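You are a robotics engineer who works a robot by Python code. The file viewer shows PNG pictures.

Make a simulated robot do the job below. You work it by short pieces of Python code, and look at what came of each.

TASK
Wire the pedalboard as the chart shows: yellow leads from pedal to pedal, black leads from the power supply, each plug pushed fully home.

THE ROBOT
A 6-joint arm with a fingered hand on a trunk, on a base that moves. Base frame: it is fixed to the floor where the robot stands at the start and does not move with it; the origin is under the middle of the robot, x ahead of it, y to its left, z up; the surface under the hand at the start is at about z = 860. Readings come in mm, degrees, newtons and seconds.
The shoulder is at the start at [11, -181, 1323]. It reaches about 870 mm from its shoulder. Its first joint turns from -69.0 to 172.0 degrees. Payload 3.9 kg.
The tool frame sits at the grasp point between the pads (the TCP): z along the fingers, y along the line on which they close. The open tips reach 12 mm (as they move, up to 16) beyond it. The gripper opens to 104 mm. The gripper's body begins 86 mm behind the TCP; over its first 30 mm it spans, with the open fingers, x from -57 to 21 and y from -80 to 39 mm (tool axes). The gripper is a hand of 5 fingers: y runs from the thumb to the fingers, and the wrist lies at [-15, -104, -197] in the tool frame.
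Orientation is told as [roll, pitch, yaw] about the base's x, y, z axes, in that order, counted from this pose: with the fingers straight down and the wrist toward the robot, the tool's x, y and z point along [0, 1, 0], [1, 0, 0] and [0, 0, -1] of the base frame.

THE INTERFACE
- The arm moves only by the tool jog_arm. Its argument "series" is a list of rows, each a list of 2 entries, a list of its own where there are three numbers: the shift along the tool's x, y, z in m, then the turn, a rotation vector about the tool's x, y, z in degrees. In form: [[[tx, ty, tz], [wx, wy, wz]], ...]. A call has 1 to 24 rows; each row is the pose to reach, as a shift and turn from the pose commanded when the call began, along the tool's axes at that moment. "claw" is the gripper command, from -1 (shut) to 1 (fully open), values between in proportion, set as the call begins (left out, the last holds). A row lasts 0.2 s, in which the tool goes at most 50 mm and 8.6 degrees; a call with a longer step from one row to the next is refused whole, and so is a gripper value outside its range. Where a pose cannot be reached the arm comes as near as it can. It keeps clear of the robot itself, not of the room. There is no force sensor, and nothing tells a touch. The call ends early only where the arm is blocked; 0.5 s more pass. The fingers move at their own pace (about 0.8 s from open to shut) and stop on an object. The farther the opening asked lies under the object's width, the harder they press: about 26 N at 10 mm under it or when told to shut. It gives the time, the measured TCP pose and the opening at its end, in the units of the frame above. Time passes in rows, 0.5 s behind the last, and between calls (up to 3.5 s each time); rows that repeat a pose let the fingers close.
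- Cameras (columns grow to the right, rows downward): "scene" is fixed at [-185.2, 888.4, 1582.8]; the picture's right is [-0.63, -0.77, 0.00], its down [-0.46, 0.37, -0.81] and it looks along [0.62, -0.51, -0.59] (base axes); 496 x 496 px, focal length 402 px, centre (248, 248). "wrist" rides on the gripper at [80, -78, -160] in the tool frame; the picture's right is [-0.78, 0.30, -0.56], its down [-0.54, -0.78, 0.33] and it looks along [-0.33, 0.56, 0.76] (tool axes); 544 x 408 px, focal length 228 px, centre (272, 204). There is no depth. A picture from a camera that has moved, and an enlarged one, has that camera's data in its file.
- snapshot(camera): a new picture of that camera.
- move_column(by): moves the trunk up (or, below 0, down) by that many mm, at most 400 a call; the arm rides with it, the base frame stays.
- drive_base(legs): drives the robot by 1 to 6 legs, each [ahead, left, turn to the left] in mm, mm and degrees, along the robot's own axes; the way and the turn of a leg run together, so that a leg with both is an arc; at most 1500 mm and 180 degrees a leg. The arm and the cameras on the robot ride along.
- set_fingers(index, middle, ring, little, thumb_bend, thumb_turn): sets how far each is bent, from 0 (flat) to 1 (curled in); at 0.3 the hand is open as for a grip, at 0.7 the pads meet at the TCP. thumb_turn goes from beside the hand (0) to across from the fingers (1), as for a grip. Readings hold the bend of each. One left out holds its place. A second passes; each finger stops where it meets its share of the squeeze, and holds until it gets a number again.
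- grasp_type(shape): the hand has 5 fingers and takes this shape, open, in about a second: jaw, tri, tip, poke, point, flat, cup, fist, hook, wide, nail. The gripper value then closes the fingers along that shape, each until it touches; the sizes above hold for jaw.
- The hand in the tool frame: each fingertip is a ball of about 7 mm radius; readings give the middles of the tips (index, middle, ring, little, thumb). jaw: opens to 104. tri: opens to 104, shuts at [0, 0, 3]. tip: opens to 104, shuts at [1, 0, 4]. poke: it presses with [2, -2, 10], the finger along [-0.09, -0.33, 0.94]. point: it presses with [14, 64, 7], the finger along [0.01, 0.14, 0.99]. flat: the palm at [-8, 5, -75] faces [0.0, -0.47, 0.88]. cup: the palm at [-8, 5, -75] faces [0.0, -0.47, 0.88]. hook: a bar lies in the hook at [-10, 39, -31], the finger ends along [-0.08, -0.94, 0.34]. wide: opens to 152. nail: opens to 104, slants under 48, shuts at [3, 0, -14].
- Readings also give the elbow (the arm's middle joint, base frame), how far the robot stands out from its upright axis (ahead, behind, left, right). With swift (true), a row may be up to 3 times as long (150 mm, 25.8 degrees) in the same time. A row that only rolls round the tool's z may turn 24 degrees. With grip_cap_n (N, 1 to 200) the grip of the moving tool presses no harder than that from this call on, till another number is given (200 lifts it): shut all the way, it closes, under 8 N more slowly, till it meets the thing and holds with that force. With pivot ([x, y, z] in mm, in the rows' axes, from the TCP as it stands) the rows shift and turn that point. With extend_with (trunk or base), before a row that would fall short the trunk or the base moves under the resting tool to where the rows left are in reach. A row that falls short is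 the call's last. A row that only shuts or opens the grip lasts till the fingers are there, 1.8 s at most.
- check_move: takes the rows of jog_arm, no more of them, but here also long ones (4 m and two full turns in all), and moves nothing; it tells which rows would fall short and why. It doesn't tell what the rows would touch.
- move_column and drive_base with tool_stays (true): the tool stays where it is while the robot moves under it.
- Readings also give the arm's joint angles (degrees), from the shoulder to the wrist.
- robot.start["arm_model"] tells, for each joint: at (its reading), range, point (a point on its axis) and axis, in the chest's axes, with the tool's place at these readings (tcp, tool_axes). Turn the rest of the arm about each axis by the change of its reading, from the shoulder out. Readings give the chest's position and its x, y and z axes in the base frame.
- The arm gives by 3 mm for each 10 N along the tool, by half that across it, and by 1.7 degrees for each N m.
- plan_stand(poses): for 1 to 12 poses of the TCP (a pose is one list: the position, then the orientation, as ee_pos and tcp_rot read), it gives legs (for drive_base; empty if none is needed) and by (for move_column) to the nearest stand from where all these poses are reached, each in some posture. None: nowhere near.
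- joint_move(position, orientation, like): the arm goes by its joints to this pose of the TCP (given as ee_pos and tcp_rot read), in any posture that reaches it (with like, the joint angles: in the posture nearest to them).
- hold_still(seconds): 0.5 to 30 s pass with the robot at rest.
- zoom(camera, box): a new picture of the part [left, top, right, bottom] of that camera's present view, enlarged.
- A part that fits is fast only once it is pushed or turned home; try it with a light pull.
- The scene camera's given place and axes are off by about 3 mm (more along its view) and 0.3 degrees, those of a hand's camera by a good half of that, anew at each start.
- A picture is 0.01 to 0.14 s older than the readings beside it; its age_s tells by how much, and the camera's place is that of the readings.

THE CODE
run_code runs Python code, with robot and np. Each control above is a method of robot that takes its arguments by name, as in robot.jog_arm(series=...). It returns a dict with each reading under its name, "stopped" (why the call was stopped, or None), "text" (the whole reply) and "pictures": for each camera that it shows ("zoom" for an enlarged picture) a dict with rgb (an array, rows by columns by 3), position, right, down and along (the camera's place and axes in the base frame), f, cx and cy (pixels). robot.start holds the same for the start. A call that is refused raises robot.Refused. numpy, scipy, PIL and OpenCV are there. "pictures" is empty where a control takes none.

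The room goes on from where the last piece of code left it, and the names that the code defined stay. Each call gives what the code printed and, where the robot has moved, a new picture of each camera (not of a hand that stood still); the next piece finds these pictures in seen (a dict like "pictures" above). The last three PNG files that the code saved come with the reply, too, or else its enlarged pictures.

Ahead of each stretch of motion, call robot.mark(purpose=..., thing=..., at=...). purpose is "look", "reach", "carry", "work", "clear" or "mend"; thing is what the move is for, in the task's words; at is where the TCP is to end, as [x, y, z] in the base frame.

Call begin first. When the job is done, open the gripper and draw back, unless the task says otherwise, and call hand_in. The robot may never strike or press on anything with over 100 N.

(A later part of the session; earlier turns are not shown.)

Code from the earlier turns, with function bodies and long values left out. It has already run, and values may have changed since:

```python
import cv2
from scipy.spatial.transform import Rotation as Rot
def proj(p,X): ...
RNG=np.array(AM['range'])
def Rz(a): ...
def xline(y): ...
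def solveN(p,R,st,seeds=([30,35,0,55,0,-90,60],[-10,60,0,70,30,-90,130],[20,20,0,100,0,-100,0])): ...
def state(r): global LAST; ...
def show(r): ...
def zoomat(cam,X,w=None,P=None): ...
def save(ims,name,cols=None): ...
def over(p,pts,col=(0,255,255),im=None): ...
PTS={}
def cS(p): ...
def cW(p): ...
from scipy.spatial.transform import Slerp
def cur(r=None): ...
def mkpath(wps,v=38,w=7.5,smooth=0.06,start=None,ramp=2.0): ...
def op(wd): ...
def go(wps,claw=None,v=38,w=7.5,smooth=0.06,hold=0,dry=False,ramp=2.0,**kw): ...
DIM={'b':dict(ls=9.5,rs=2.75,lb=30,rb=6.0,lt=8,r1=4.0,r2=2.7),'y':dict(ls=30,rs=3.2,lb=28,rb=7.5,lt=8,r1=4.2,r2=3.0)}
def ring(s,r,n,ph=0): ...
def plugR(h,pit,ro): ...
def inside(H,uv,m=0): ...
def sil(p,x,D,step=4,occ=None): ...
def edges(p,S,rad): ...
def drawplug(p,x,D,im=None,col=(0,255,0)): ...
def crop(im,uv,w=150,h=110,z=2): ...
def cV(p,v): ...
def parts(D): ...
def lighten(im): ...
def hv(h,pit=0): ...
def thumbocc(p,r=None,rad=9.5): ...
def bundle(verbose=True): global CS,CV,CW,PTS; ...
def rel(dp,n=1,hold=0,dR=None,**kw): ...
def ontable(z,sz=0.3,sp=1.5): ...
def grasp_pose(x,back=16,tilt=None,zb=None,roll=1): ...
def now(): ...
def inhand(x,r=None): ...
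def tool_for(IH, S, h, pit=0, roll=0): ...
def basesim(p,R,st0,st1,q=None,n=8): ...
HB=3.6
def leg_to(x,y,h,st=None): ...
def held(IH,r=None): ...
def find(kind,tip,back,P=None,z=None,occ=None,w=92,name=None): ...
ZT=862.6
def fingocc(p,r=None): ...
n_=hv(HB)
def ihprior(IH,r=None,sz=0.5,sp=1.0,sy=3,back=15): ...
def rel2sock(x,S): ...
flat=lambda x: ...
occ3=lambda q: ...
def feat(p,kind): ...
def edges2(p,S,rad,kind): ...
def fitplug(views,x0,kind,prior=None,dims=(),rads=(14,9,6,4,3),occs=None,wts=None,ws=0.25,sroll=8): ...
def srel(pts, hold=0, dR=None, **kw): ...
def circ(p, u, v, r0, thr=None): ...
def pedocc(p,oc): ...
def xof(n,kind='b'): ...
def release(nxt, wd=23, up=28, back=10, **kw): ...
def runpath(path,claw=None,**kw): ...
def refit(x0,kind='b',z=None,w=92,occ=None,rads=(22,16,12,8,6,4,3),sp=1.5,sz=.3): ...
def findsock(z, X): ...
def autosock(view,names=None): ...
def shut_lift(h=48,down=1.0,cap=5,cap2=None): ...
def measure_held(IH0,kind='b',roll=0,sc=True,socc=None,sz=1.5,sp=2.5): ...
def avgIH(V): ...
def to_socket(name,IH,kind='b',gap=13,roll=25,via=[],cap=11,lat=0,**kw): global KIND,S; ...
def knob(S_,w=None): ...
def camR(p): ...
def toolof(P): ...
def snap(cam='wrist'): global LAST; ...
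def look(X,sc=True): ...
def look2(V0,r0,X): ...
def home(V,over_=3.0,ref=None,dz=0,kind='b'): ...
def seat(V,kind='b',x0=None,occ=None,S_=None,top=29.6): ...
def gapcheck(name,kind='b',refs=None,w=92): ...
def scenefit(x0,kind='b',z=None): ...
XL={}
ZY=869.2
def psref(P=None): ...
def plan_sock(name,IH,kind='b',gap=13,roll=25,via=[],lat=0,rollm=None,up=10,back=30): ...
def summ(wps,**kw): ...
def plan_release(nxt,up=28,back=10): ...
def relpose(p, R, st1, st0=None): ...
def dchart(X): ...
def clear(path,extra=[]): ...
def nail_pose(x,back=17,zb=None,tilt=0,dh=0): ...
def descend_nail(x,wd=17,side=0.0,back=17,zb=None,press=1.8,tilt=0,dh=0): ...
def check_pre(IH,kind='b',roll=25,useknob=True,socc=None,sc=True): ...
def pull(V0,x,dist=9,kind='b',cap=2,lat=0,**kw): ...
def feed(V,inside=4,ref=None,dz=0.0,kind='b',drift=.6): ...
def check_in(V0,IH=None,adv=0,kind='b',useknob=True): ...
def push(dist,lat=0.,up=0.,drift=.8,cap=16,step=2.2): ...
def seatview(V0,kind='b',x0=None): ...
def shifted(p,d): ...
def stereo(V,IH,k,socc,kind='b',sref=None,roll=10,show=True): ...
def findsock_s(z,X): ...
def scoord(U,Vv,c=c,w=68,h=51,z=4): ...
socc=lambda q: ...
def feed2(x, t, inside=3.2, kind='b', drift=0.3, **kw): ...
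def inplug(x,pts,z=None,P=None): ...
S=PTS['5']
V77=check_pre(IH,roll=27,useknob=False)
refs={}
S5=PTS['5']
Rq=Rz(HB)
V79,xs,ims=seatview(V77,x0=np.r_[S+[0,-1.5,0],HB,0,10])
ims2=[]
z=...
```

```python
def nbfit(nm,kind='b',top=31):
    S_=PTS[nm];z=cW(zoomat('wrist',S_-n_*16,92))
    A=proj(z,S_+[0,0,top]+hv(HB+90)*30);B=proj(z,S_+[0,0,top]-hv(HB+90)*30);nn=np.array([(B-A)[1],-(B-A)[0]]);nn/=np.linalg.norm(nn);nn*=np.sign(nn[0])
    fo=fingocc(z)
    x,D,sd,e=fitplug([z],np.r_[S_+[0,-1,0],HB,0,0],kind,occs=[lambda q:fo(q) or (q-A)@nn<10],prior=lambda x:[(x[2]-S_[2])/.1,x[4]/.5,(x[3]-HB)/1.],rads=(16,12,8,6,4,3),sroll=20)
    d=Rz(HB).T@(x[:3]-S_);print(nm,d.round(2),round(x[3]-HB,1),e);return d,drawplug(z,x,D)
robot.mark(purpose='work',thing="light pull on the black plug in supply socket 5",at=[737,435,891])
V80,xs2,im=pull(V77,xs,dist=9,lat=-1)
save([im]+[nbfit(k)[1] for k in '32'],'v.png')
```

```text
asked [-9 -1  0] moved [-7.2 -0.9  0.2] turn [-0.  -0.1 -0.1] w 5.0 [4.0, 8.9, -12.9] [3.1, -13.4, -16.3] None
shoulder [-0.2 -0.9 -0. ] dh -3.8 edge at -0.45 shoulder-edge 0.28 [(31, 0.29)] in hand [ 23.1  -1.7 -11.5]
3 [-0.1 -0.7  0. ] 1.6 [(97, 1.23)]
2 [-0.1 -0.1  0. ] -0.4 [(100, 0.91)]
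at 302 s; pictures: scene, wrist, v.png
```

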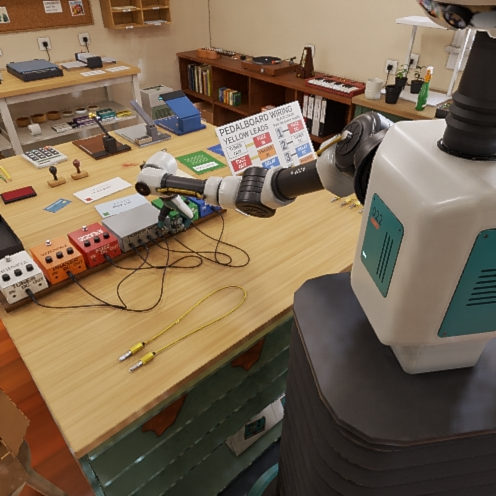

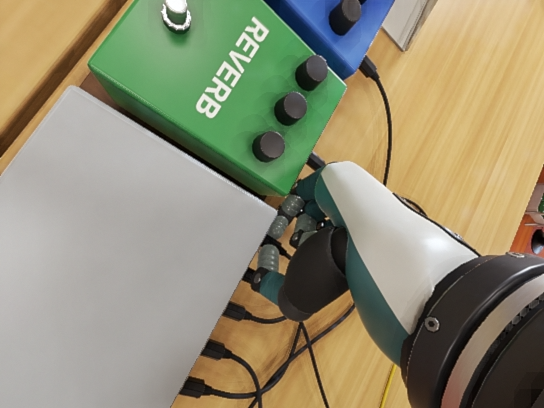

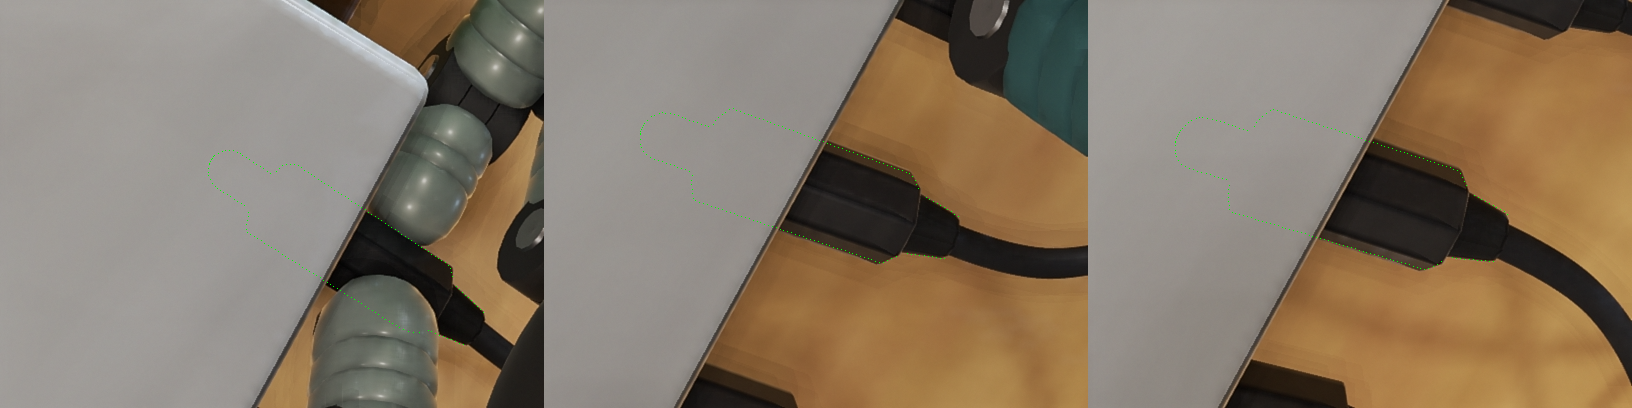

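```python
x=XL['L1'].copy();x[2]=ZY
pg,Rg=grasp_pose(x,back=17,tilt=22,roll=1);print(pg)
for yb in (520,560,600,640):
    st=(xline(yb)+4,yb,59,0);print(yb,np.round(solveN(pg,Rg,st),0) if solveN(pg,Rg,st) is not None else None)
IHY=(Rg.T@(x[:3]-pg),Rg.T@hv(x[3]));print(IHY)
for nm in ['PHASER OUT','DELAY IN','DELAY OUT','REVERB IN','FUZZ IN','TUNER OUT','FUZZ OUT','PHASER IN']:
    key=[k for k in PTS if k.replace('_',' ').upper()==nm] or [k for k in PTS if nm[:4] in k.upper() and nm.split()[1] in k.upper()]
    print(nm,key)
print(list(PTS))
S_=PTS['PHASER OUT']
for roll in (0,6,12):
  for dy in (-100,-60,-20,20,60):
    yb=S_[1]+dy;st=(xline(yb)+4,yb,59,0);o=[]
    for g in (75,43,0):
        q=solveN(*tool_for(IHY,S_-n_*g,HB,0,roll),st);o.append(None if q is None else np.round(q).astype(int).tolist())
    print(roll,dy,o)
print(RNG)
```

```text
[431.8 701.3 873.1]
520 [-15.   8.   0. 117. -13. -65.  66.]
560 [-23.  15.   0. 121.  -9. -63.  72.]
600 [-32.  25.   0. 124.  -8. -58.  81.]
640 [-43.  37.   0. 125. -10. -52.  97.]
(array([15.8, -0.8, 10.7]), array([ 0.9, -0. ,  0.4]))
PHASER OUT ['PHASER OUT']
DELAY IN ['DELAY IN']
DELAY OUT ['DELAY OUT']
REVERB IN ['REVERB IN']
FUZZ IN ['FUZZ IN']
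TUNER OUT ['TUNER OUT']
FUZZ OUT ['FUZZ OUT']
PHASER IN ['PHASER IN']
['1', '2', '3', '4', '5', 'DELAY DC', 'DELAY IN', 'DELAY OUT', 'FUZZ DC', 'FUZZ IN', 'FUZZ OUT', 'PHASER DC', 'PHASER IN', 'PHASER OUT', 'REVERB DC', 'REVERB IN', 'REVERB OUT', 'TUNER DC', 'TUNER IN', 'TUNER OUT', 'b10b', 'b3b', 'b4b', 'b5b', 'b6b', 'b7b', 'b8b', 'b9b', 'chartL', 'i11', 'i3', 'i4', 't11', 't3', 't4', 'y1b', 'y1t', 'y2b', 'y2t', 'y3b', 'y3t', 'y4t', 'y5b', 'y5t', 'y6b', 'y6t']
0 -100 [[26, 21, 0, 64, -22, -105, 138], [32, 22, 0, 54, -22, -99, 137], [44, 23, 0, 33, -25, -89, 138]]
0 -60 [[20, 26, 0, 71, -17, -106, 138], [26, 27, 0, 62, -17, -101, 136], [36, 27, 0, 44, -19, -92, 135]]
0 -20 [[13, 31, 0, 78, -10, -107, 139], [19, 32, 0, 68, -11, -102, 137], [29, 32, 0, 52, -14, -94, 134]]
0 20 [[6, 37, 0, 83, -2, -107, 143], [12, 37, 0, 74, -4, -102, 139], [22, 36, 0, 59, -8, -94, 135]]
0 60 [[-3, 45, 0, 88, 7, -105, 148], [4, 43, 0, 79, 4, -101, 143], [15, 41, 0, 64, -1, -94, 136]]
6 -100 [[23, 23, 0, 70, -15, -105, 140], [29, 24, 0, 60, -15, -100, 138], [39, 25, 0, 42, -17, -90, 137]]
6 -60 [[17, 29, 0, 77, -8, -106, 141], [22, 29, 0, 68, -9, -101, 139], [32, 30, 0, 52, -12, -93, 136]]
6 -20 [[10, 35, 0, 83, -1, -106, 144], [15, 35, 0, 74, -2, -101, 140], [25, 34, 0, 59, -6, -94, 136]]
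6 20 [[1, 42, 0, 88, 8, -104, 148], [8, 41, 0, 79, 5, -101, 143], [18, 40, 0, 64, 1, -94, 137]]
6 60 [[-8, 51, 0, 93, 18, -101, 155], [-1, 48, 0, 83, 14, -98, 148], [11, 45, 0, 69, 8, -93, 139]]
12 -100 [[20, 26, 0, 76, -7, -104, 143], [26, 27, 0, 67, -7, -99, 140], [35, 28, 0, 50, -9, -91, 138]]
12 -60 [[13, 32, 0, 82, 0, -104, 145], [19, 33, 0, 73, -1, -100, 142], [28, 32, 0, 58, -3, -93, 137]]
12 -20 [[5, 39, 0, 88, 8, -103, 149], [11, 39, 0, 79, 7, -100, 144], [21, 38, 0, 64, 3, -93, 138]]
12 20 [[-4, 48, 0, 93, 18, -100, 155], [3, 46, 0, 84, 15, -97, 149], [14, 43, 0, 69, 10, -92, 140]]
12 60 [[-16, 59, 0, 97, 30, -93, 163], [-7, 55, 0, 87, 25, -93, 154], [6, 50, 0, 73, 18, -90, 143]]
[[ -66.  170.]
 [ -23.  147.]
 [   0.    0.]
 [   2.  144.]
 [-164.  164.]
 [-115.  115.]
 [-172.  172.]]
at 302 s; pictures: none, as the robot has not moved
```

```python
yb=615;st1=(xline(yb)+4,yb,59,0)
ph=pg-Rg[:,2]*70
p1,R1=relpose(ph,Rg,st1);print(p1)
p,R=cur();pm=(p*0.65+p1*.35);pm[2]=965
Rm=Slerp([0,1],Rot.from_matrix([R,R1]))(.33).as_matrix()
nxt=[(pm,Rm),(p1,R1)]
Q=summ(plan_release(nxt));print(Q[::2].round(0))
```

```text
[447.9 499.  938. ]
17 min [-60.8  46.5   0.   50.  -15.3 -96.9 119.1   0. ] max [ 28.8  91.5   0.  133.8  65.3 -54.8 154.5  90.7] step 21.714817329762823
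[[ 29.  46.   0.  50.  31. -94. 119.   0.]
 [ 10.  56.   0.  76.  45. -96. 128.   0.]
 [-11.  70.   0.  97.  55. -85. 137.   0.]
 [-33.  92.   0. 113.  61. -64. 150.  47.]
 [-40.  92.   0. 123.  50. -61. 151.  77.]
 [-49.  92.   0. 130.  34. -58. 152.  91.]
 [-56.  87.   0. 131.   7. -59. 155.  53.]
 [-58.  77.   0. 134.  -6. -56. 141.  46.]
 [-61.  76.   0. 133. -15. -55. 141.  29.]]
at 302 s; pictures: none, as the robot has not moved
```

```python
p,R=cur()
for yb in (540,560,580):
  st1=(xline(yb)+4,yb,59,0);p1,R1=relpose(ph,Rg,st1)
  for f,fr,dy in ((.3,.3,30),(.3,.5,30),(.3,.3,70),(.25,.45,60)):
    pm=p*(1-f)+p1*f+[0,dy,0];pm[2]=965
    Rm=Slerp([0,1],Rot.from_matrix([R,R1]))(fr).as_matrix()
    print(yb,f,fr,dy,end=' ');Q=summ(plan_release([(pm,Rm),(p1,R1)]))
```

```text
540 0.3 0.3 30 17 min [-23.   23.8   0.   49.8  -4.  -98.3  75.8   0. ] max [ 29.1  55.9   0.  131.9  41.9 -74.1 128.3   0. ] step 12.282892459453315
540 0.3 0.5 30 17 min [-23.   23.8   0.   49.3  -4.  -96.6  75.8   0. ] max [ 29.3  64.4   0.  131.9  42.2 -74.1 124.4   0. ] step 11.3124885197861
540 0.3 0.3 70 17 min [ -23.    23.8    0.    49.7   -4.  -103.4   75.8    0. ] max [ 29.2  50.3   0.  131.9  38.  -74.1 125.9   0. ] step 11.452316387767794
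540 0.25 0.45 60 17 min [-23.   23.8   0.   49.2  -4.  -97.2  75.8   0. ] max [ 29.5  52.2   0.  131.9  38.7 -74.1 123.3   0. ] step 10.137500376285267
560 0.3 0.3 30 17 min [-29.2  31.7   0.   49.8  -2.6 -98.1  83.9   0. ] max [ 29.1  61.9   0.  133.6  42.8 -70.7 129.1   0. ] step 12.381158389415724
560 0.3 0.5 30 17 min [-65.7  46.3   0.   49.3 -11.4 -96.5 118.8   0. ] max [ 29.3 101.8   0.  131.7  43.  -58.7 164.9   1.5] step 10.49961328373741
560 0.3 0.3 70 17 min [ -29.2   31.7    0.    49.7   -2.6 -102.7   83.9    0. ] max [ 29.2  50.6   0.  133.6  38.4 -70.7 126.2   0. ] step 11.576672269678312
560 0.25 0.45 60 17 min [-29.2  31.7   0.   49.2  -2.6 -97.1  83.9   0. ] max [ 29.4  56.8   0.  133.6  39.1 -70.7 123.3   0. ] step 10.161497890775536
580 0.3 0.3 30 17 min [-62.8  46.3   0.   49.8 -12.7 -97.9 119.1   0. ] max [ 29.   90.    0.  132.5  44.  -59.4 153.6   7.9] step 12.47750930203729
580 0.3 0.5 30 17 min [-39.5  42.4   0.   49.3  -2.8 -96.4  95.9   0. ] max [ 29.3  76.1   0.  134.6  44.1 -65.8 131.4  40. ] step 13.215615062818017
580 0.3 0.3 70 17 min [ -37.2   42.4    0.    49.7   -2.8 -101.8   95.9    0. ] max [ 29.2  54.3   0.  134.6  38.8 -65.8 126.5   0. ] step 11.685935667988822
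580 0.25 0.45 60 17 min [-37.2  42.4   0.   49.2  -2.8 -97.   95.9   0. ] max [ 29.4  70.5   0.  134.6  39.5 -65.8 129.    0. ] step 11.381363475181729
at 302 s; pictures: none, as the robot has not moved
```

```python
yb=560;st1=(xline(yb)+4,yb,59,0);p1,R1=relpose(ph,Rg,st1)
pm=p*.7+p1*.3+[0,60,0];pm[2]=965;Rm=Slerp([0,1],Rot.from_matrix([R,R1]))(.3).as_matrix()
robot.mark(purpose='clear',thing="black plug in supply socket 5",at=[round(v) for v in pm])
path=[(p,R)]+mkpath(plan_release([(pm,Rm),(p1,R1)]),smooth=.04)
k=7
runpath(path[:k]+[],claw=op(21),grip_cap_n=5) if False else None
r=release([(pm,Rm),(p1,R1)],wd=21)
robot.mark(purpose='reach',thing="long yellow lead's first plug",at=[round(v) for v in pg])
show(robot.drive_base(legs=[leg_to(*st1[:3])]))
r=show(robot.grasp_type(shape='tip'));print(r['fingertips'],r['bend'])
snap();snap('scene')
xa,im=refit(np.r_[XL['L1'][:2],ZY,XL['L1'][3:]],'y');xb,im2=refit(np.r_[XL['L2'][:2],ZY,XL['L2'][3:]],'y')
save([im,im2],'v.png')
```

```text
t 307.2 stopped None pos [443.6, 554.9, 936.9] rot [21.8, 1.2, 7.0] w 21.9 q [-27.4, 27.9, 0.0, 133.2, -3.9, -71.9, 80.3] base [-15.1, 439.3, 58.9] trunk [-425.0, 32.0]
t 309.0 stopped None pos [434.8, 677.3, 937.7] rot [21.7, 1.3, 7.0] w 21.9 q [-27.2, 27.6, 0.0, 133.2, -3.9, -72.1, 80.2] base [-21.1, 559.0, 59.2] trunk [-425.0, 32.0]
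t 309.9 stopped None pos [434.6, 675.2, 937.9] rot [21.9, 1.3, 7.1] w 95.5 q [-27.2, 27.6, 0.0, 133.2, -3.9, -72.1, 80.1] base [-21.1, 558.9, 59.2] trunk [-425.0, 32.0]
[[-0.5, 56.9, 2.6], [-8.6, -4.0, -46.2], [-25.6, -6.9, -55.6], [-37.1, -8.7, -62.2], [1.1, -59.5, 2.3]] [0.32, 0.93, 0.95, 0.96, 0.32, 0.96]
plug [430.  719.1 869.2  97.2  -1.1 -11.3] moved [ 1.3 -0.6  0.   0. ] [(219, 0.57)]
plug [390.8 714.2 869.2  97.2  -1.2  -0.7] moved [ 0.8 -0.6  0.  -0.2] [(229, 0.51)]
at 312 s; pictures: scene, wrist, v.png
```

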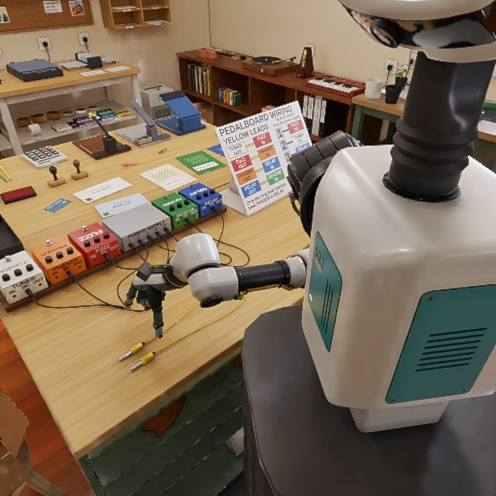

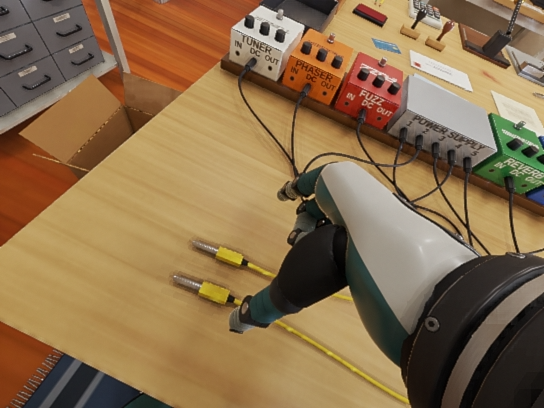

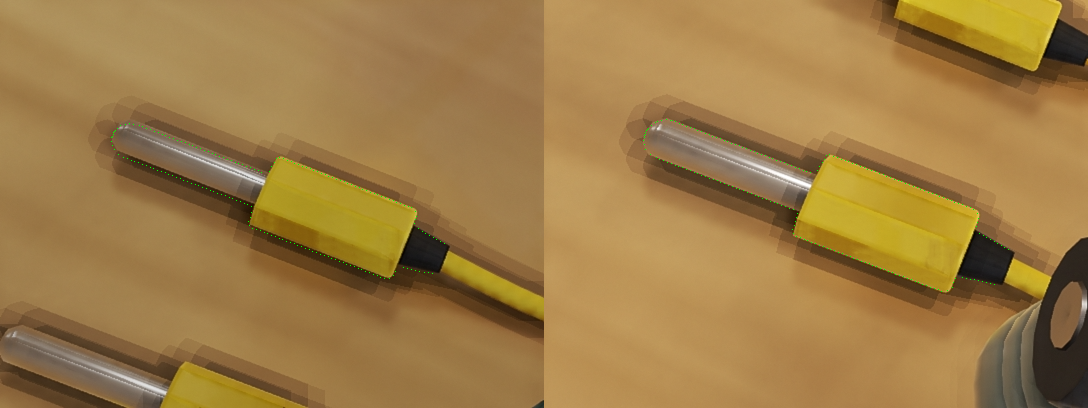

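```python
KIND='y';xa[2]=ZY;xa[4]=0
pg,Rg=grasp_pose(xa,back=16,tilt=22,roll=1)
r=go([(pg-Rg[:,2]*20,Rg)],v=12,claw=op(25),grip_cap_n=6)
print(r['fingertips'],r['bend'])
snap();snap('scene')
xa2,im=refit(xa,'y')
p,R=cur();print('tips world',[Rz(xa[3]).T@(p+R@np.array(r['fingertips'][i])-xa2[:3]) for i in (0,4)])
z=zoomat('scene',xa[:3]+[0,-15,15],83)
save([im,z],'v.png')
```

```text
t 316.9 stopped None pos [433.3, 693.8, 891.8] rot [22.2, 1.0, 7.1] w 26.7 q [-23.5, 17.1, 0.0, 124.0, -8.7, -65.1, 72.7] base [-21.1, 558.9, 59.2] trunk [-425.0, 32.0]
tips [0.2, 18.3, 4.0] [0.1, -19.9, 2.6]
[[0.2, 18.3, 4.0], [-8.6, -4.0, -46.2], [-25.6, -6.9, -55.6], [-35.8, -9.2, -61.7], [0.1, -19.9, 2.6]] [0.6, 0.93, 0.95, 0.96, 0.6, 1.0]
plug [429.4 718.7 869.2  97.4  -0.  -18.2] moved [-0.6 -0.4 -0.   0.2] [(215, 0.66)]
tips world [array([-23.5, -19.5,  17.5]), array([-24.1,  18.7,  19.5])]
at 317 s; pictures: scene, wrist, v.png
```

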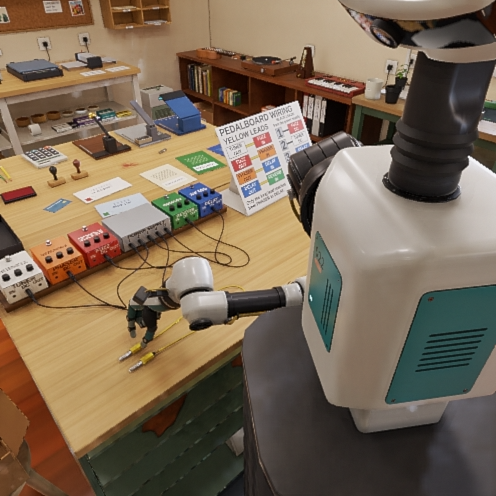

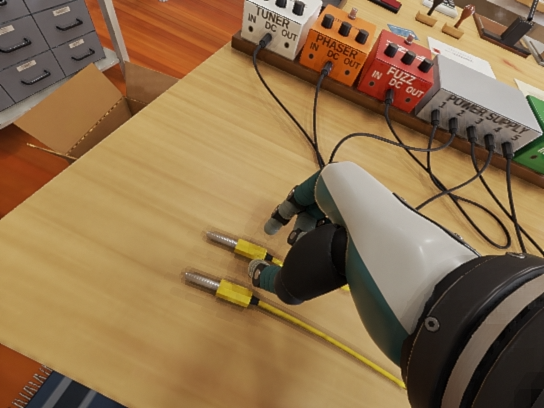

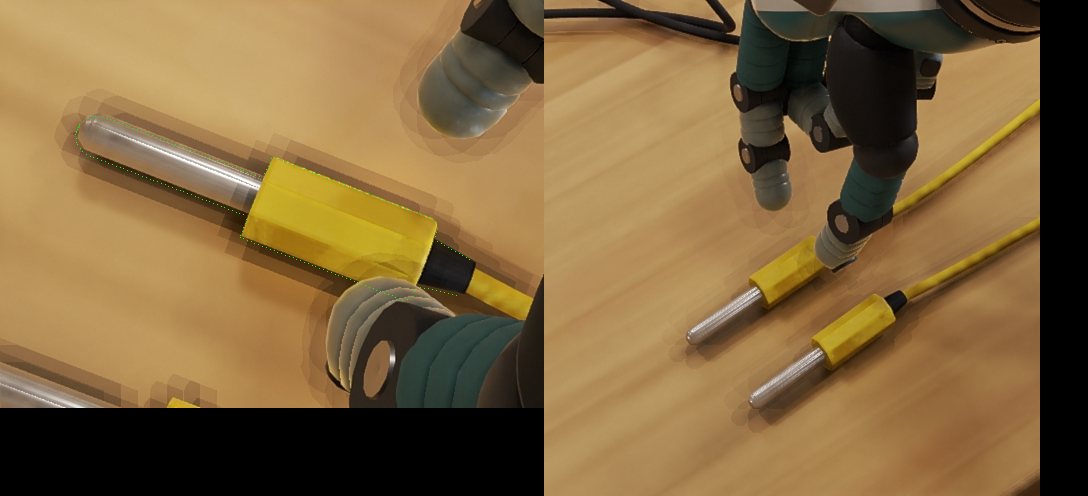

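```python
xa2[4]=0;xa2[2]=ZY
G=np.array([0.2,-0.8,3.3])
pg,Rg=grasp_pose(xa2,back=16,tilt=22,zb=ZT+6.2,roll=0)
go([(pg+[0,0,8]-hv(xa2[3])*2,Rg),(pg,Rg)],v=9,smooth=.08)
r=rel([0,0,0],1,hold=1,claw=-1,grip_cap_n=6)
p,R=cur();print('tips world',[Rz(xa[3]).T@(p+R@np.array(r['fingertips'][i])-xa2[:3]) for i in (0,4)])
V81=look(xa2[:3]);w=cW(V81['a'])
x,D,sd,e=fitplug([w],xa2,'y',occs=[fingocc(w)],prior=ontable(ZY),rads=(16,12,8,6,4,3),sroll=20);print(x,e,inhand(x));V81['x']=x
save([drawplug(w,x,D),V81['s']],'v.png')
```

```text
t 318.2 stopped None pos [432.5, 700.8, 872.9] rot [22.0, 0.0, 7.1] w 26.7 q [-22.3, 13.1, 0.0, 120.0, -11.9, -61.6, 70.7] base [-21.1, 558.9, 59.2] trunk [-425.0, 32.0]
tips [0.2, 18.3, 4.0] [0.1, -19.9, 2.6]
t 319.8 stopped None pos [432.4, 700.8, 873.3] rot [22.0, 0.0, 7.2] w 9.3 q [-22.3, 13.1, 0.0, 120.1, -11.9, -61.6, 70.7] base [-21.1, 558.9, 59.2] trunk [-425.0, 32.0]
tips [0.9, 9.9, 4.3] [-0.3, -13.0, 3.2]
tips world [array([-15.7, -10.6,   0.5]), array([-17.3,  12.3,   1. ])]
[427.4 719.2 869.2  98.6   0.1 -20. ] [(175, 1.36)] (array([14.9, -2.4, 10. ]), array([ 0.9, -0. ,  0.4]))
at 320 s; pictures: scene, wrist, v.png
```

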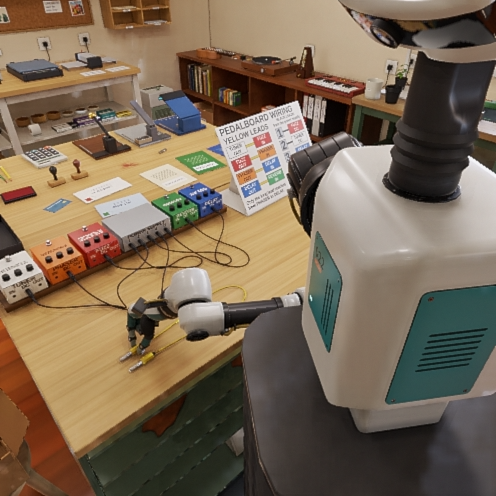

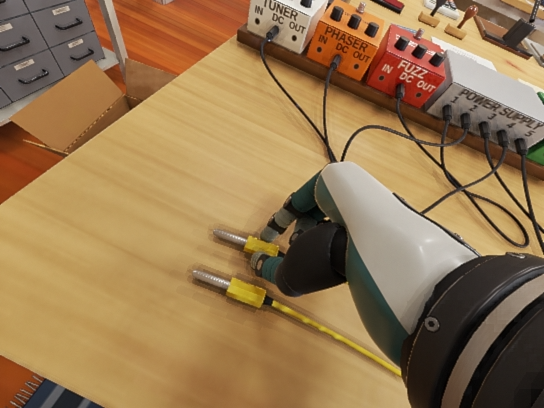

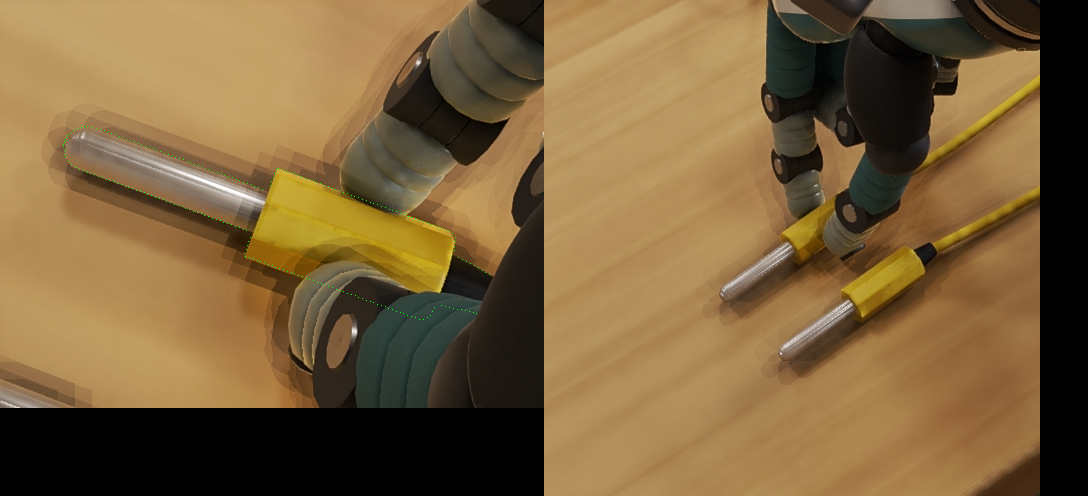

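```python
robot.mark(purpose='carry',thing="long yellow lead's first plug to PHASER OUT",at=[432,701,903])
p,R=cur()
r=show(robot.jog_arm(series=[[(R.T@np.array([0,0,z])/1000).tolist(),[0,0,0]] for z in (4,11,19,26,30)],claw=-1,grip_cap_n=11));print(r['fingertips'][0],r['fingertips'][4])
IH0=inhand(V81['x'],V81['r'])
V82=look2(V81,None,held(IH0)[:3]);w=cW(V82['a']);s=cS(V82['s'])
xg=held(IH0);xg[5]=-20
x,D,sd,e=fitplug([w],xg,'y',occs=[fingocc(w)],rads=(16,12,8,6,4,3),sroll=20)
with np.printoptions(precision=3): print('wrist free',x,sd,e,inhand(x))
x2,D,sd,e=fitplug([w,s],x,'y',occs=[fingocc(w),fingocc(s)],wts=[1,2],rads=(16,12,8,6,4,3),sroll=20)
with np.printoptions(precision=3): print('both',x2,sd,e,inhand(x2))
save([drawplug(w,x,D),lighten(crop(drawplug(s,x2,D),proj(s,x2[:3]),90,68,3)),V81['a']],'v.png')
```

```text
t 321.2 stopped None pos [430.8, 701.7, 902.0] rot [22.0, -0.1, 7.1] w 8.6 q [-21.8, 14.8, 0.0, 125.1, -10.3, -67.2, 70.4] base [-21.1, 558.9, 59.2] trunk [-425.0, 32.0]
[2.2, 8.9, 4.1] [-1.0, -11.6, 2.8]
wrist free [427.307 719.882 894.937 102.255   0.073 -17.488] [0.633 0.1   1.462 0.92  2.054 1.797] [(166, 0.5)] (array([14.102, -2.336, 12.555]), array([ 0.924, -0.088,  0.371]))
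both [426.799 719.393 896.537 102.861   1.812 -34.295] [0.184 0.136 0.296 0.639 1.232 1.23 ] [(160, 2.18), (113, 1.32)] (array([14.31 , -2.897, 10.913]), array([ 0.934, -0.099,  0.342]))
at 321 s; pictures: scene, wrist, v.png
```

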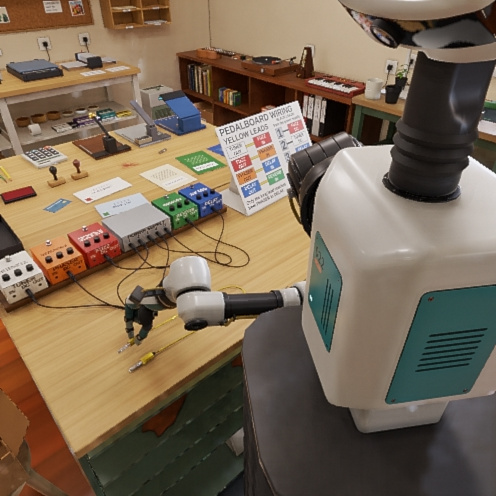

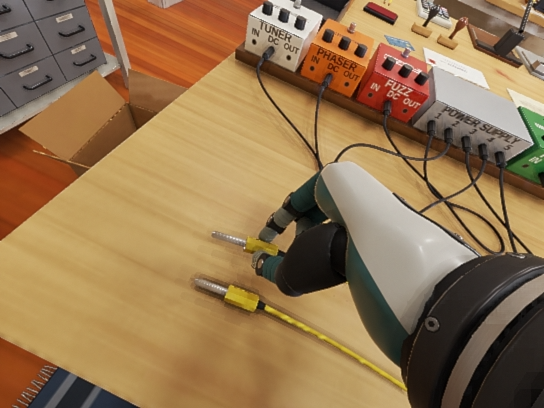

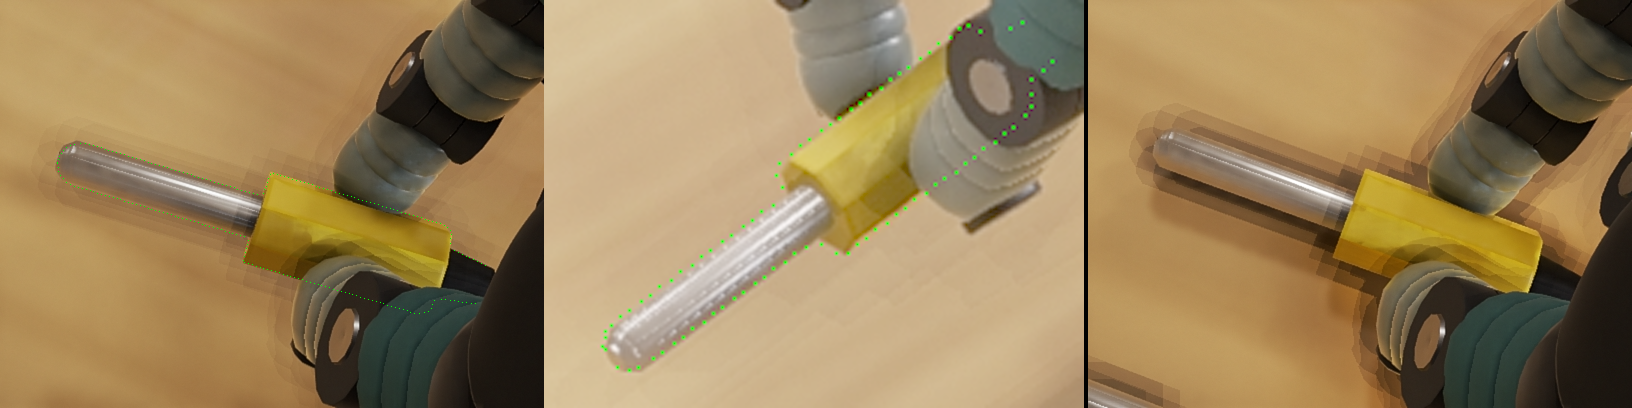

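```python
def drawtips(p,im,r=None,rad=7,col=(255,0,0)):
    r=r or LAST;P,R=cur(r);im=im.copy()
    for i in (0,4):
        C=P+R@np.array(r['fingertips'][i]);u,v=proj(p,C);rr=rad*p['f']/((C-p['position'])@p['along'])
        for t in np.linspace(0,6.28,40):
            a,b=int(u+rr*np.cos(t)),int(v+rr*np.sin(t))
            if 0<=a<im.shape[1] and 0<=b<im.shape[0]: im[b,a]=col
        im[int(v),int(u)]=col
    return im
s=cS(V82['s']);s1=cS(V81['s'])
save([drawtips(w,drawplug(w,x,D)),crop(drawtips(s,drawplug(s,x2,D)),proj(s,x2[:3]-hv(x2[3])*10),54,41,5),crop(drawtips(s1,drawplug(s1,V81['x'],D),V81['r']),proj(s1,V81['x'][:3]-hv(x2[3])*10),54,41,5)],'v.png')
```

```text
at 321 s; pictures: v.png
```

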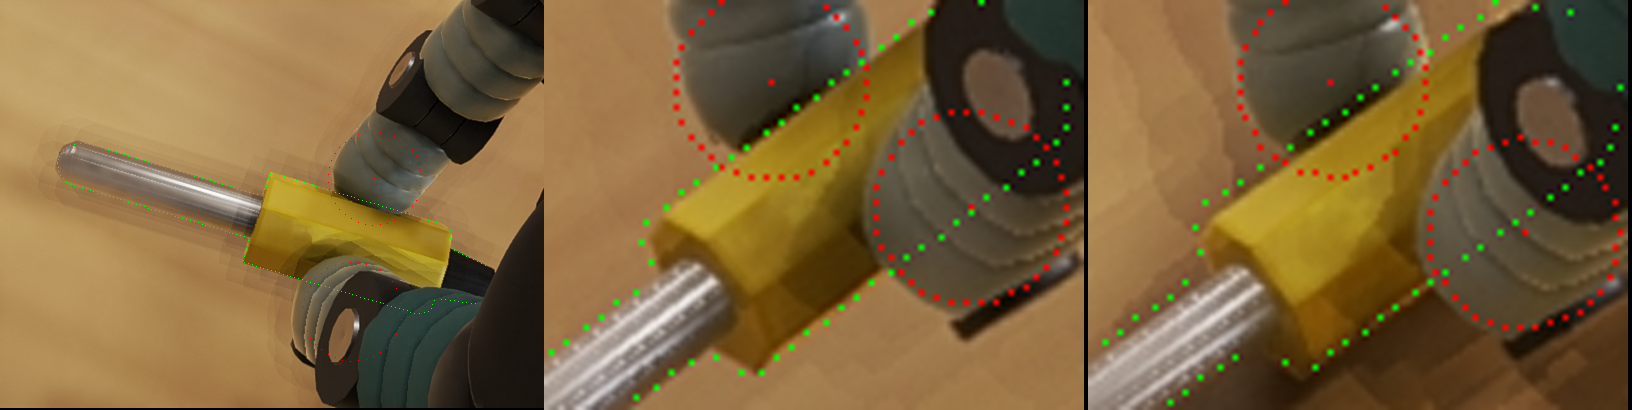

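```python
def parts(D):
    n=D.get('n',8);ph=np.pi/8 if n==8 else 0
    sh=np.vstack([ring(0,D['rs'],20)]+[ring(D['ls']-D['rs']*(1-np.sin(t)),D['rs']*np.cos(t),20) for t in np.radians([0,25,50,72])]+[[[D['ls'],0,0]]])
    bo=np.vstack([ring(0,D['rb'],n,ph),ring(-D['lb']+1.0,D['rb'],n,ph),ring(-D['lb'],D['rb']-0.8,n,ph)])
    bt=np.vstack([ring(-D['lb'],D['r1'],16),ring(-D['lb']-D['lt'],D['r2'],16)])
    return [sh,bo,bt]
zw=cW(zoomat('wrist',xb[:3]-hv(xb[3])*3,92));zs=cS(zoomat('scene',xb[:3],83))
def wire(p,x,D,im=None,sc=1):
    im=cv2.resize(p['rgb'] if im is None else im,None,fx=sc,fy=sc,interpolation=cv2.INTER_CUBIC);n=D['n'];R=plugR(*x[3:6]);bo=parts(D)[1];uv=proj(p,x[:3]+bo@R.T)*sc
    for i in range(n):
        nr=R@(bo[i]*[0,1,1])
        if nr@(p['position']-x[:3])>-20*7:
            for t in np.linspace(0,1,12): cv2.circle(im,tuple(np.round(uv[i]*(1-t)+uv[i+n]*t).astype(int)),1,(255,0,0),-1)
    return im
ims=[];Dy8=dict(DIM['y'])
for n in (8,6):
    DIM['y']=dict(Dy8,n=n)
    x,D,sd,e=fitplug([zw,zs],np.r_[xb[:2],ZY,xb[3],0,0],'y',dims=('rb',),wts=[1,1],rads=(12,8,6,4,3),sroll=3,prior=lambda x:[x[4]/1.]);print(n,x,D['rb'],e)
    a=wire(zw,x,D,sc=2);u=proj(zw,x[:3]-hv(x[3])*12)*2;ims.append(crop(a,u,250,180,1))
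    a=wire(zs,x,D,sc=4);u=proj(zs,x[:3]-hv(x[3])*12)*4;ims.append(crop(a,u,250,180,1))
DIM['y']=Dy8
save(ims,'v.png',2)
```

```text
8 [390.2 714.6 867.7  97.5   0.1   6.1] 7.1640300505164864 [(250, 0.27), (180, 0.6)]
6 [390.3 714.6 867.5  97.4  -0.1  -1.1] 7.234619054619957 [(246, 0.17), (185, 0.48)]
at 321 s; pictures: v.png
```

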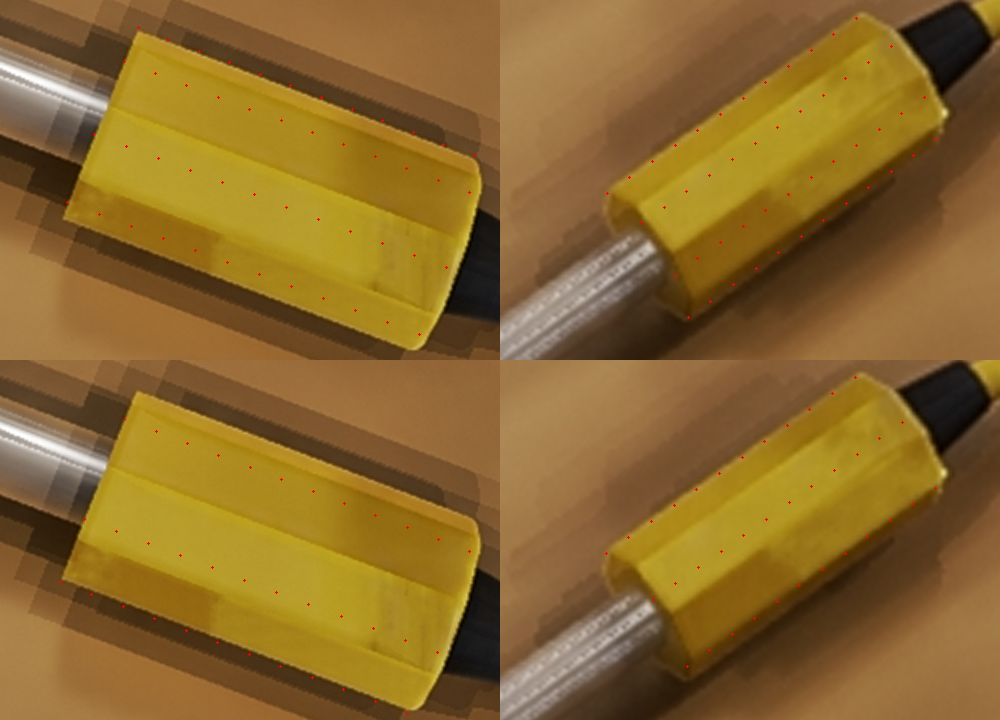

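```python
r=show(robot.hold_still(seconds=1.0));print(r['fingertips'][0],r['fingertips'][4])
V83=look2(V81,None,held(IH0)[:3]);w=cW(V83['a']);s=cS(V83['s'])
xg=held(inhand(x2,V82['r']));xg[5]=-20
x,D,sd,e=fitplug([w],xg,'y',occs=[fingocc(w)],rads=(16,12,8,6,4,3),sroll=20)
with np.printoptions(precision=3): print('wrist free',x,sd,e,inhand(x))
d=np.abs(V83['a']['rgb'].astype(int)-V82['a']['rgb']).clip(0,60)*4
save([drawplug(w,x,D),d.astype(np.uint8)],'v.png')
```

```text
t 322.2 stopped None pos [430.9, 701.6, 901.8] rot [22.0, -0.1, 7.1] w 8.7 q [-21.8, 14.8, 0.0, 125.1, -10.3, -67.1, 70.4] base [-21.1, 558.9, 59.2] trunk [-425.0, 32.0]
[2.2, 8.9, 4.1] [-0.1, -12.8, 2.7]
wrist free [428.009 720.219 894.2   100.932   0.179 -17.659] [0.532 0.173 1.222 1.315 2.844 1.825] [(162, 0.69)] (array([14.113, -1.781, 13.127]), array([ 0.927, -0.065,  0.37 ]))
at 322 s; pictures: scene, wrist, v.png
```

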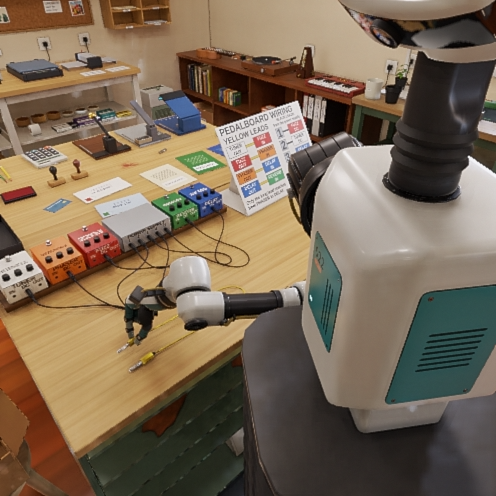

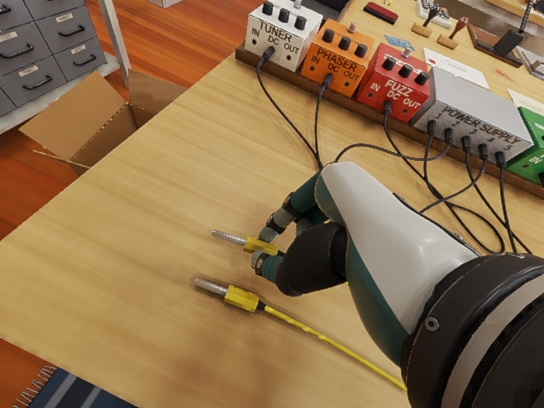

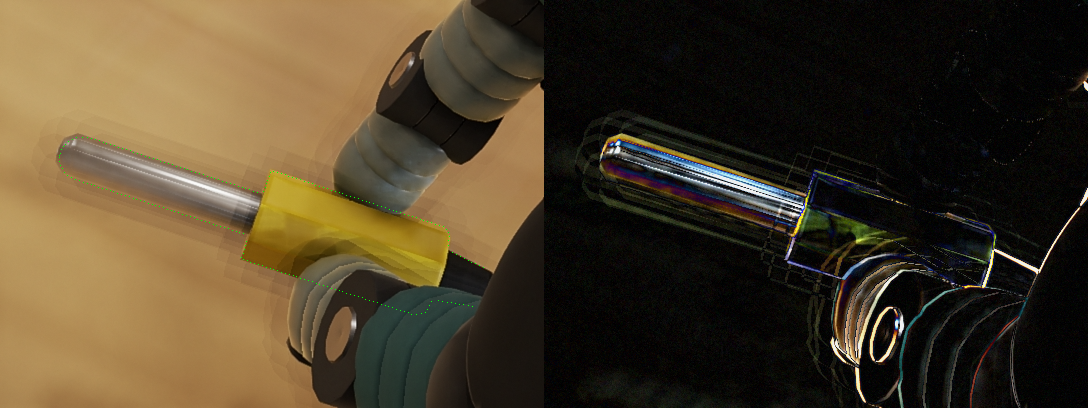

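```python
r=show(robot.hold_still(seconds=1.0));print(r['fingertips'][0],r['fingertips'][4])
V84=look2(V81,None,held(IH0)[:3]);w=cW(V84['a']);s=cS(V84['s'])
x,D,sd,e=fitplug([w],x,'y',occs=[fingocc(w)],rads=(16,12,8,6,4,3),sroll=20)
with np.printoptions(precision=3): print('wrist free',x,sd,e,inhand(x))
x2,D,sd,e=fitplug([w,s],x,'y',occs=[fingocc(w),fingocc(s)],wts=[1,2],rads=(16,12,8,6,4,3),sroll=20)
with np.printoptions(precision=3): print('both',x2,sd,e,inhand(x2))
d=np.abs(V83['a']['rgb'].astype(int)-V84['a']['rgb']).clip(0,60)*4
save([drawplug(w,x,D),d.astype(np.uint8),crop(drawtips(s,drawplug(s,x2,D)),proj(s,x2[:3]),90,68,3)],'v.png')
```

```text
t 323.2 stopped None pos [430.9, 701.7, 901.8] rot [22.0, -0.1, 7.1] w 7.5 q [-21.8, 14.8, 0.0, 125.1, -10.3, -67.1, 70.4] base [-21.1, 558.9, 59.2] trunk [-425.0, 32.0]
[1.5, 9.7, 3.4] [1.3, -12.2, 2.6]
wrist free [430.187 720.278 893.341  97.861   3.848 -24.401] [0.376 0.211 0.859 1.427 2.978 2.389] [(155, 0.51)] (array([13.563,  0.397, 13.832]), array([ 0.95 , -0.011,  0.311]))
both [430.015 719.848 895.196  92.704  -5.198 -44.001] [0.173 0.106 0.272 0.613 1.12  1.422] [(142, 1.15), (115, 0.64)] (array([13.882,  0.176, 11.959]), array([0.887, 0.078, 0.455]))
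at 323 s; pictures: scene, wrist, v.png
```

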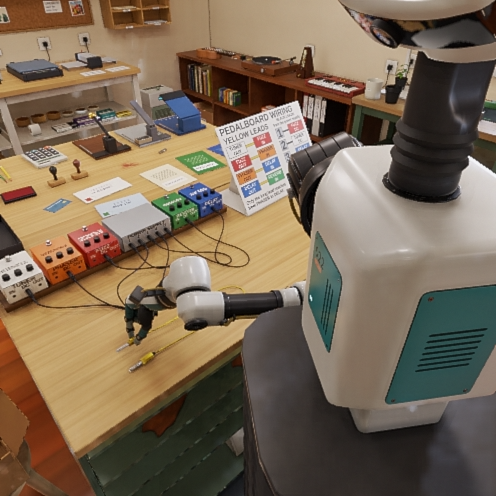

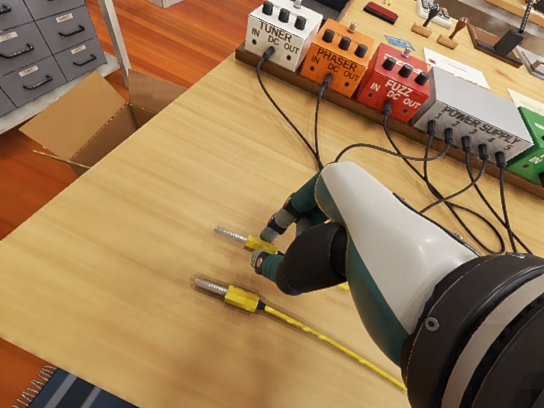

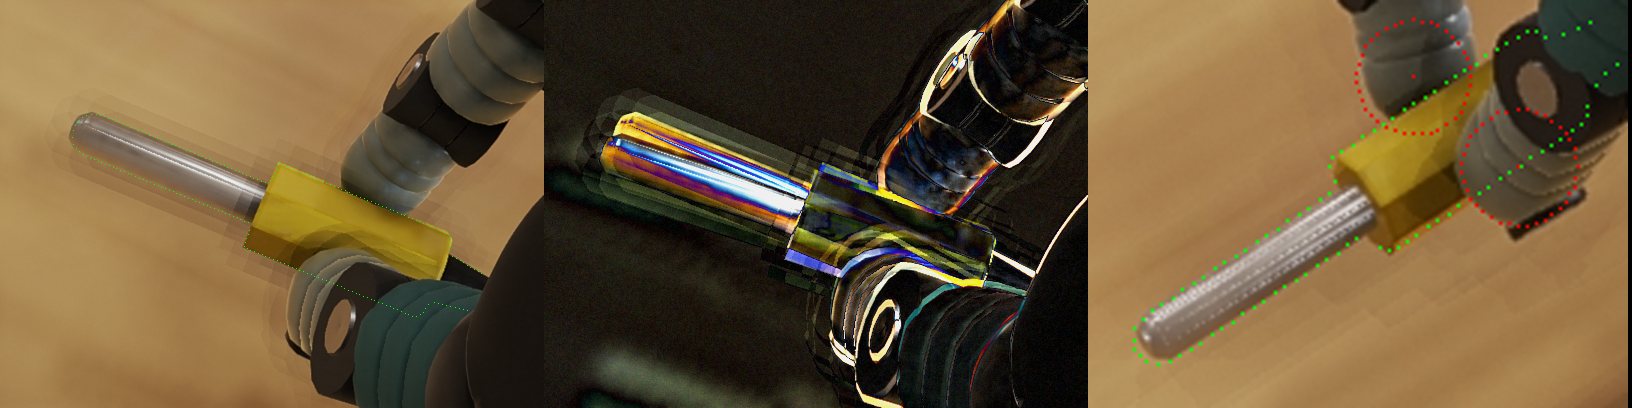

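```python
robot.mark(purpose='mend',thing="long yellow lead's first plug, shifting in the pinch",at=[431,702,882])
r=rel([0,0,-20],2,hold=0)
ims=[];xx=x2.copy();xx[2]-=20
for i in range(3):
    V=look2(V81,None,xx[:3]);w=cW(V['a']);s=cS(V['s'])
    xx,D,sd,e=fitplug([w,s],xx,'y',occs=[fingocc(w),fingocc(s)],wts=[1,2],rads=(16,12,8,6,4,3),sroll=20)
    with np.printoptions(precision=3): print(LAST['time'],LAST['width'],LAST['fingertips'][0],LAST['fingertips'][4],xx,e,inhand(xx))
    ims+=[w['rgb'],crop(s['rgb'],proj(s,xx[:3]),90,68,3)]
    if i<2: state(robot.hold_still(seconds=1.0))
save(ims[0::2]+ims[1::2],'v.png',3)
```

```text
t 324.0 stopped None pos [432.3, 702.6, 883.5] rot [22.0, -0.1, 7.1] w 7.4 q [-22.2, 13.8, 0.0, 121.8, -11.3, -63.4, 70.6] base [-21.1, 558.9, 59.2] trunk [-425.0, 32.0]
tips [1.5, 9.7, 3.4] [1.3, -12.2, 2.6]
324.0 7.4 [1.5, 9.7, 3.4] [1.3, -12.2, 2.6] [431.977 719.093 874.386  93.013  -4.039 -25.058] [(158, 0.65), (121, 1.51)] (array([13.193,  1.286, 14.652]), array([0.896, 0.071, 0.439]))
325.0 7.4 [1.5, 9.7, 3.4] [1.4, -12.4, 2.5] [431.528 719.315 875.023  94.08   -4.014 -24.988] [(166, 0.62), (117, 1.6)] (array([13.681,  0.768, 14.314]), array([0.897, 0.053, 0.439]))
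326.0 7.4 [1.5, 9.7, 3.4] [0.8, -12.2, 3.4] [430.788 718.695 874.7    97.973  -3.189 -25.76 ] [(170, 0.62), (113, 1.57)] (array([13.068, -0.042, 14.409]), array([ 0.905, -0.015,  0.426]))
at 326 s; pictures: scene, wrist, v.png
```

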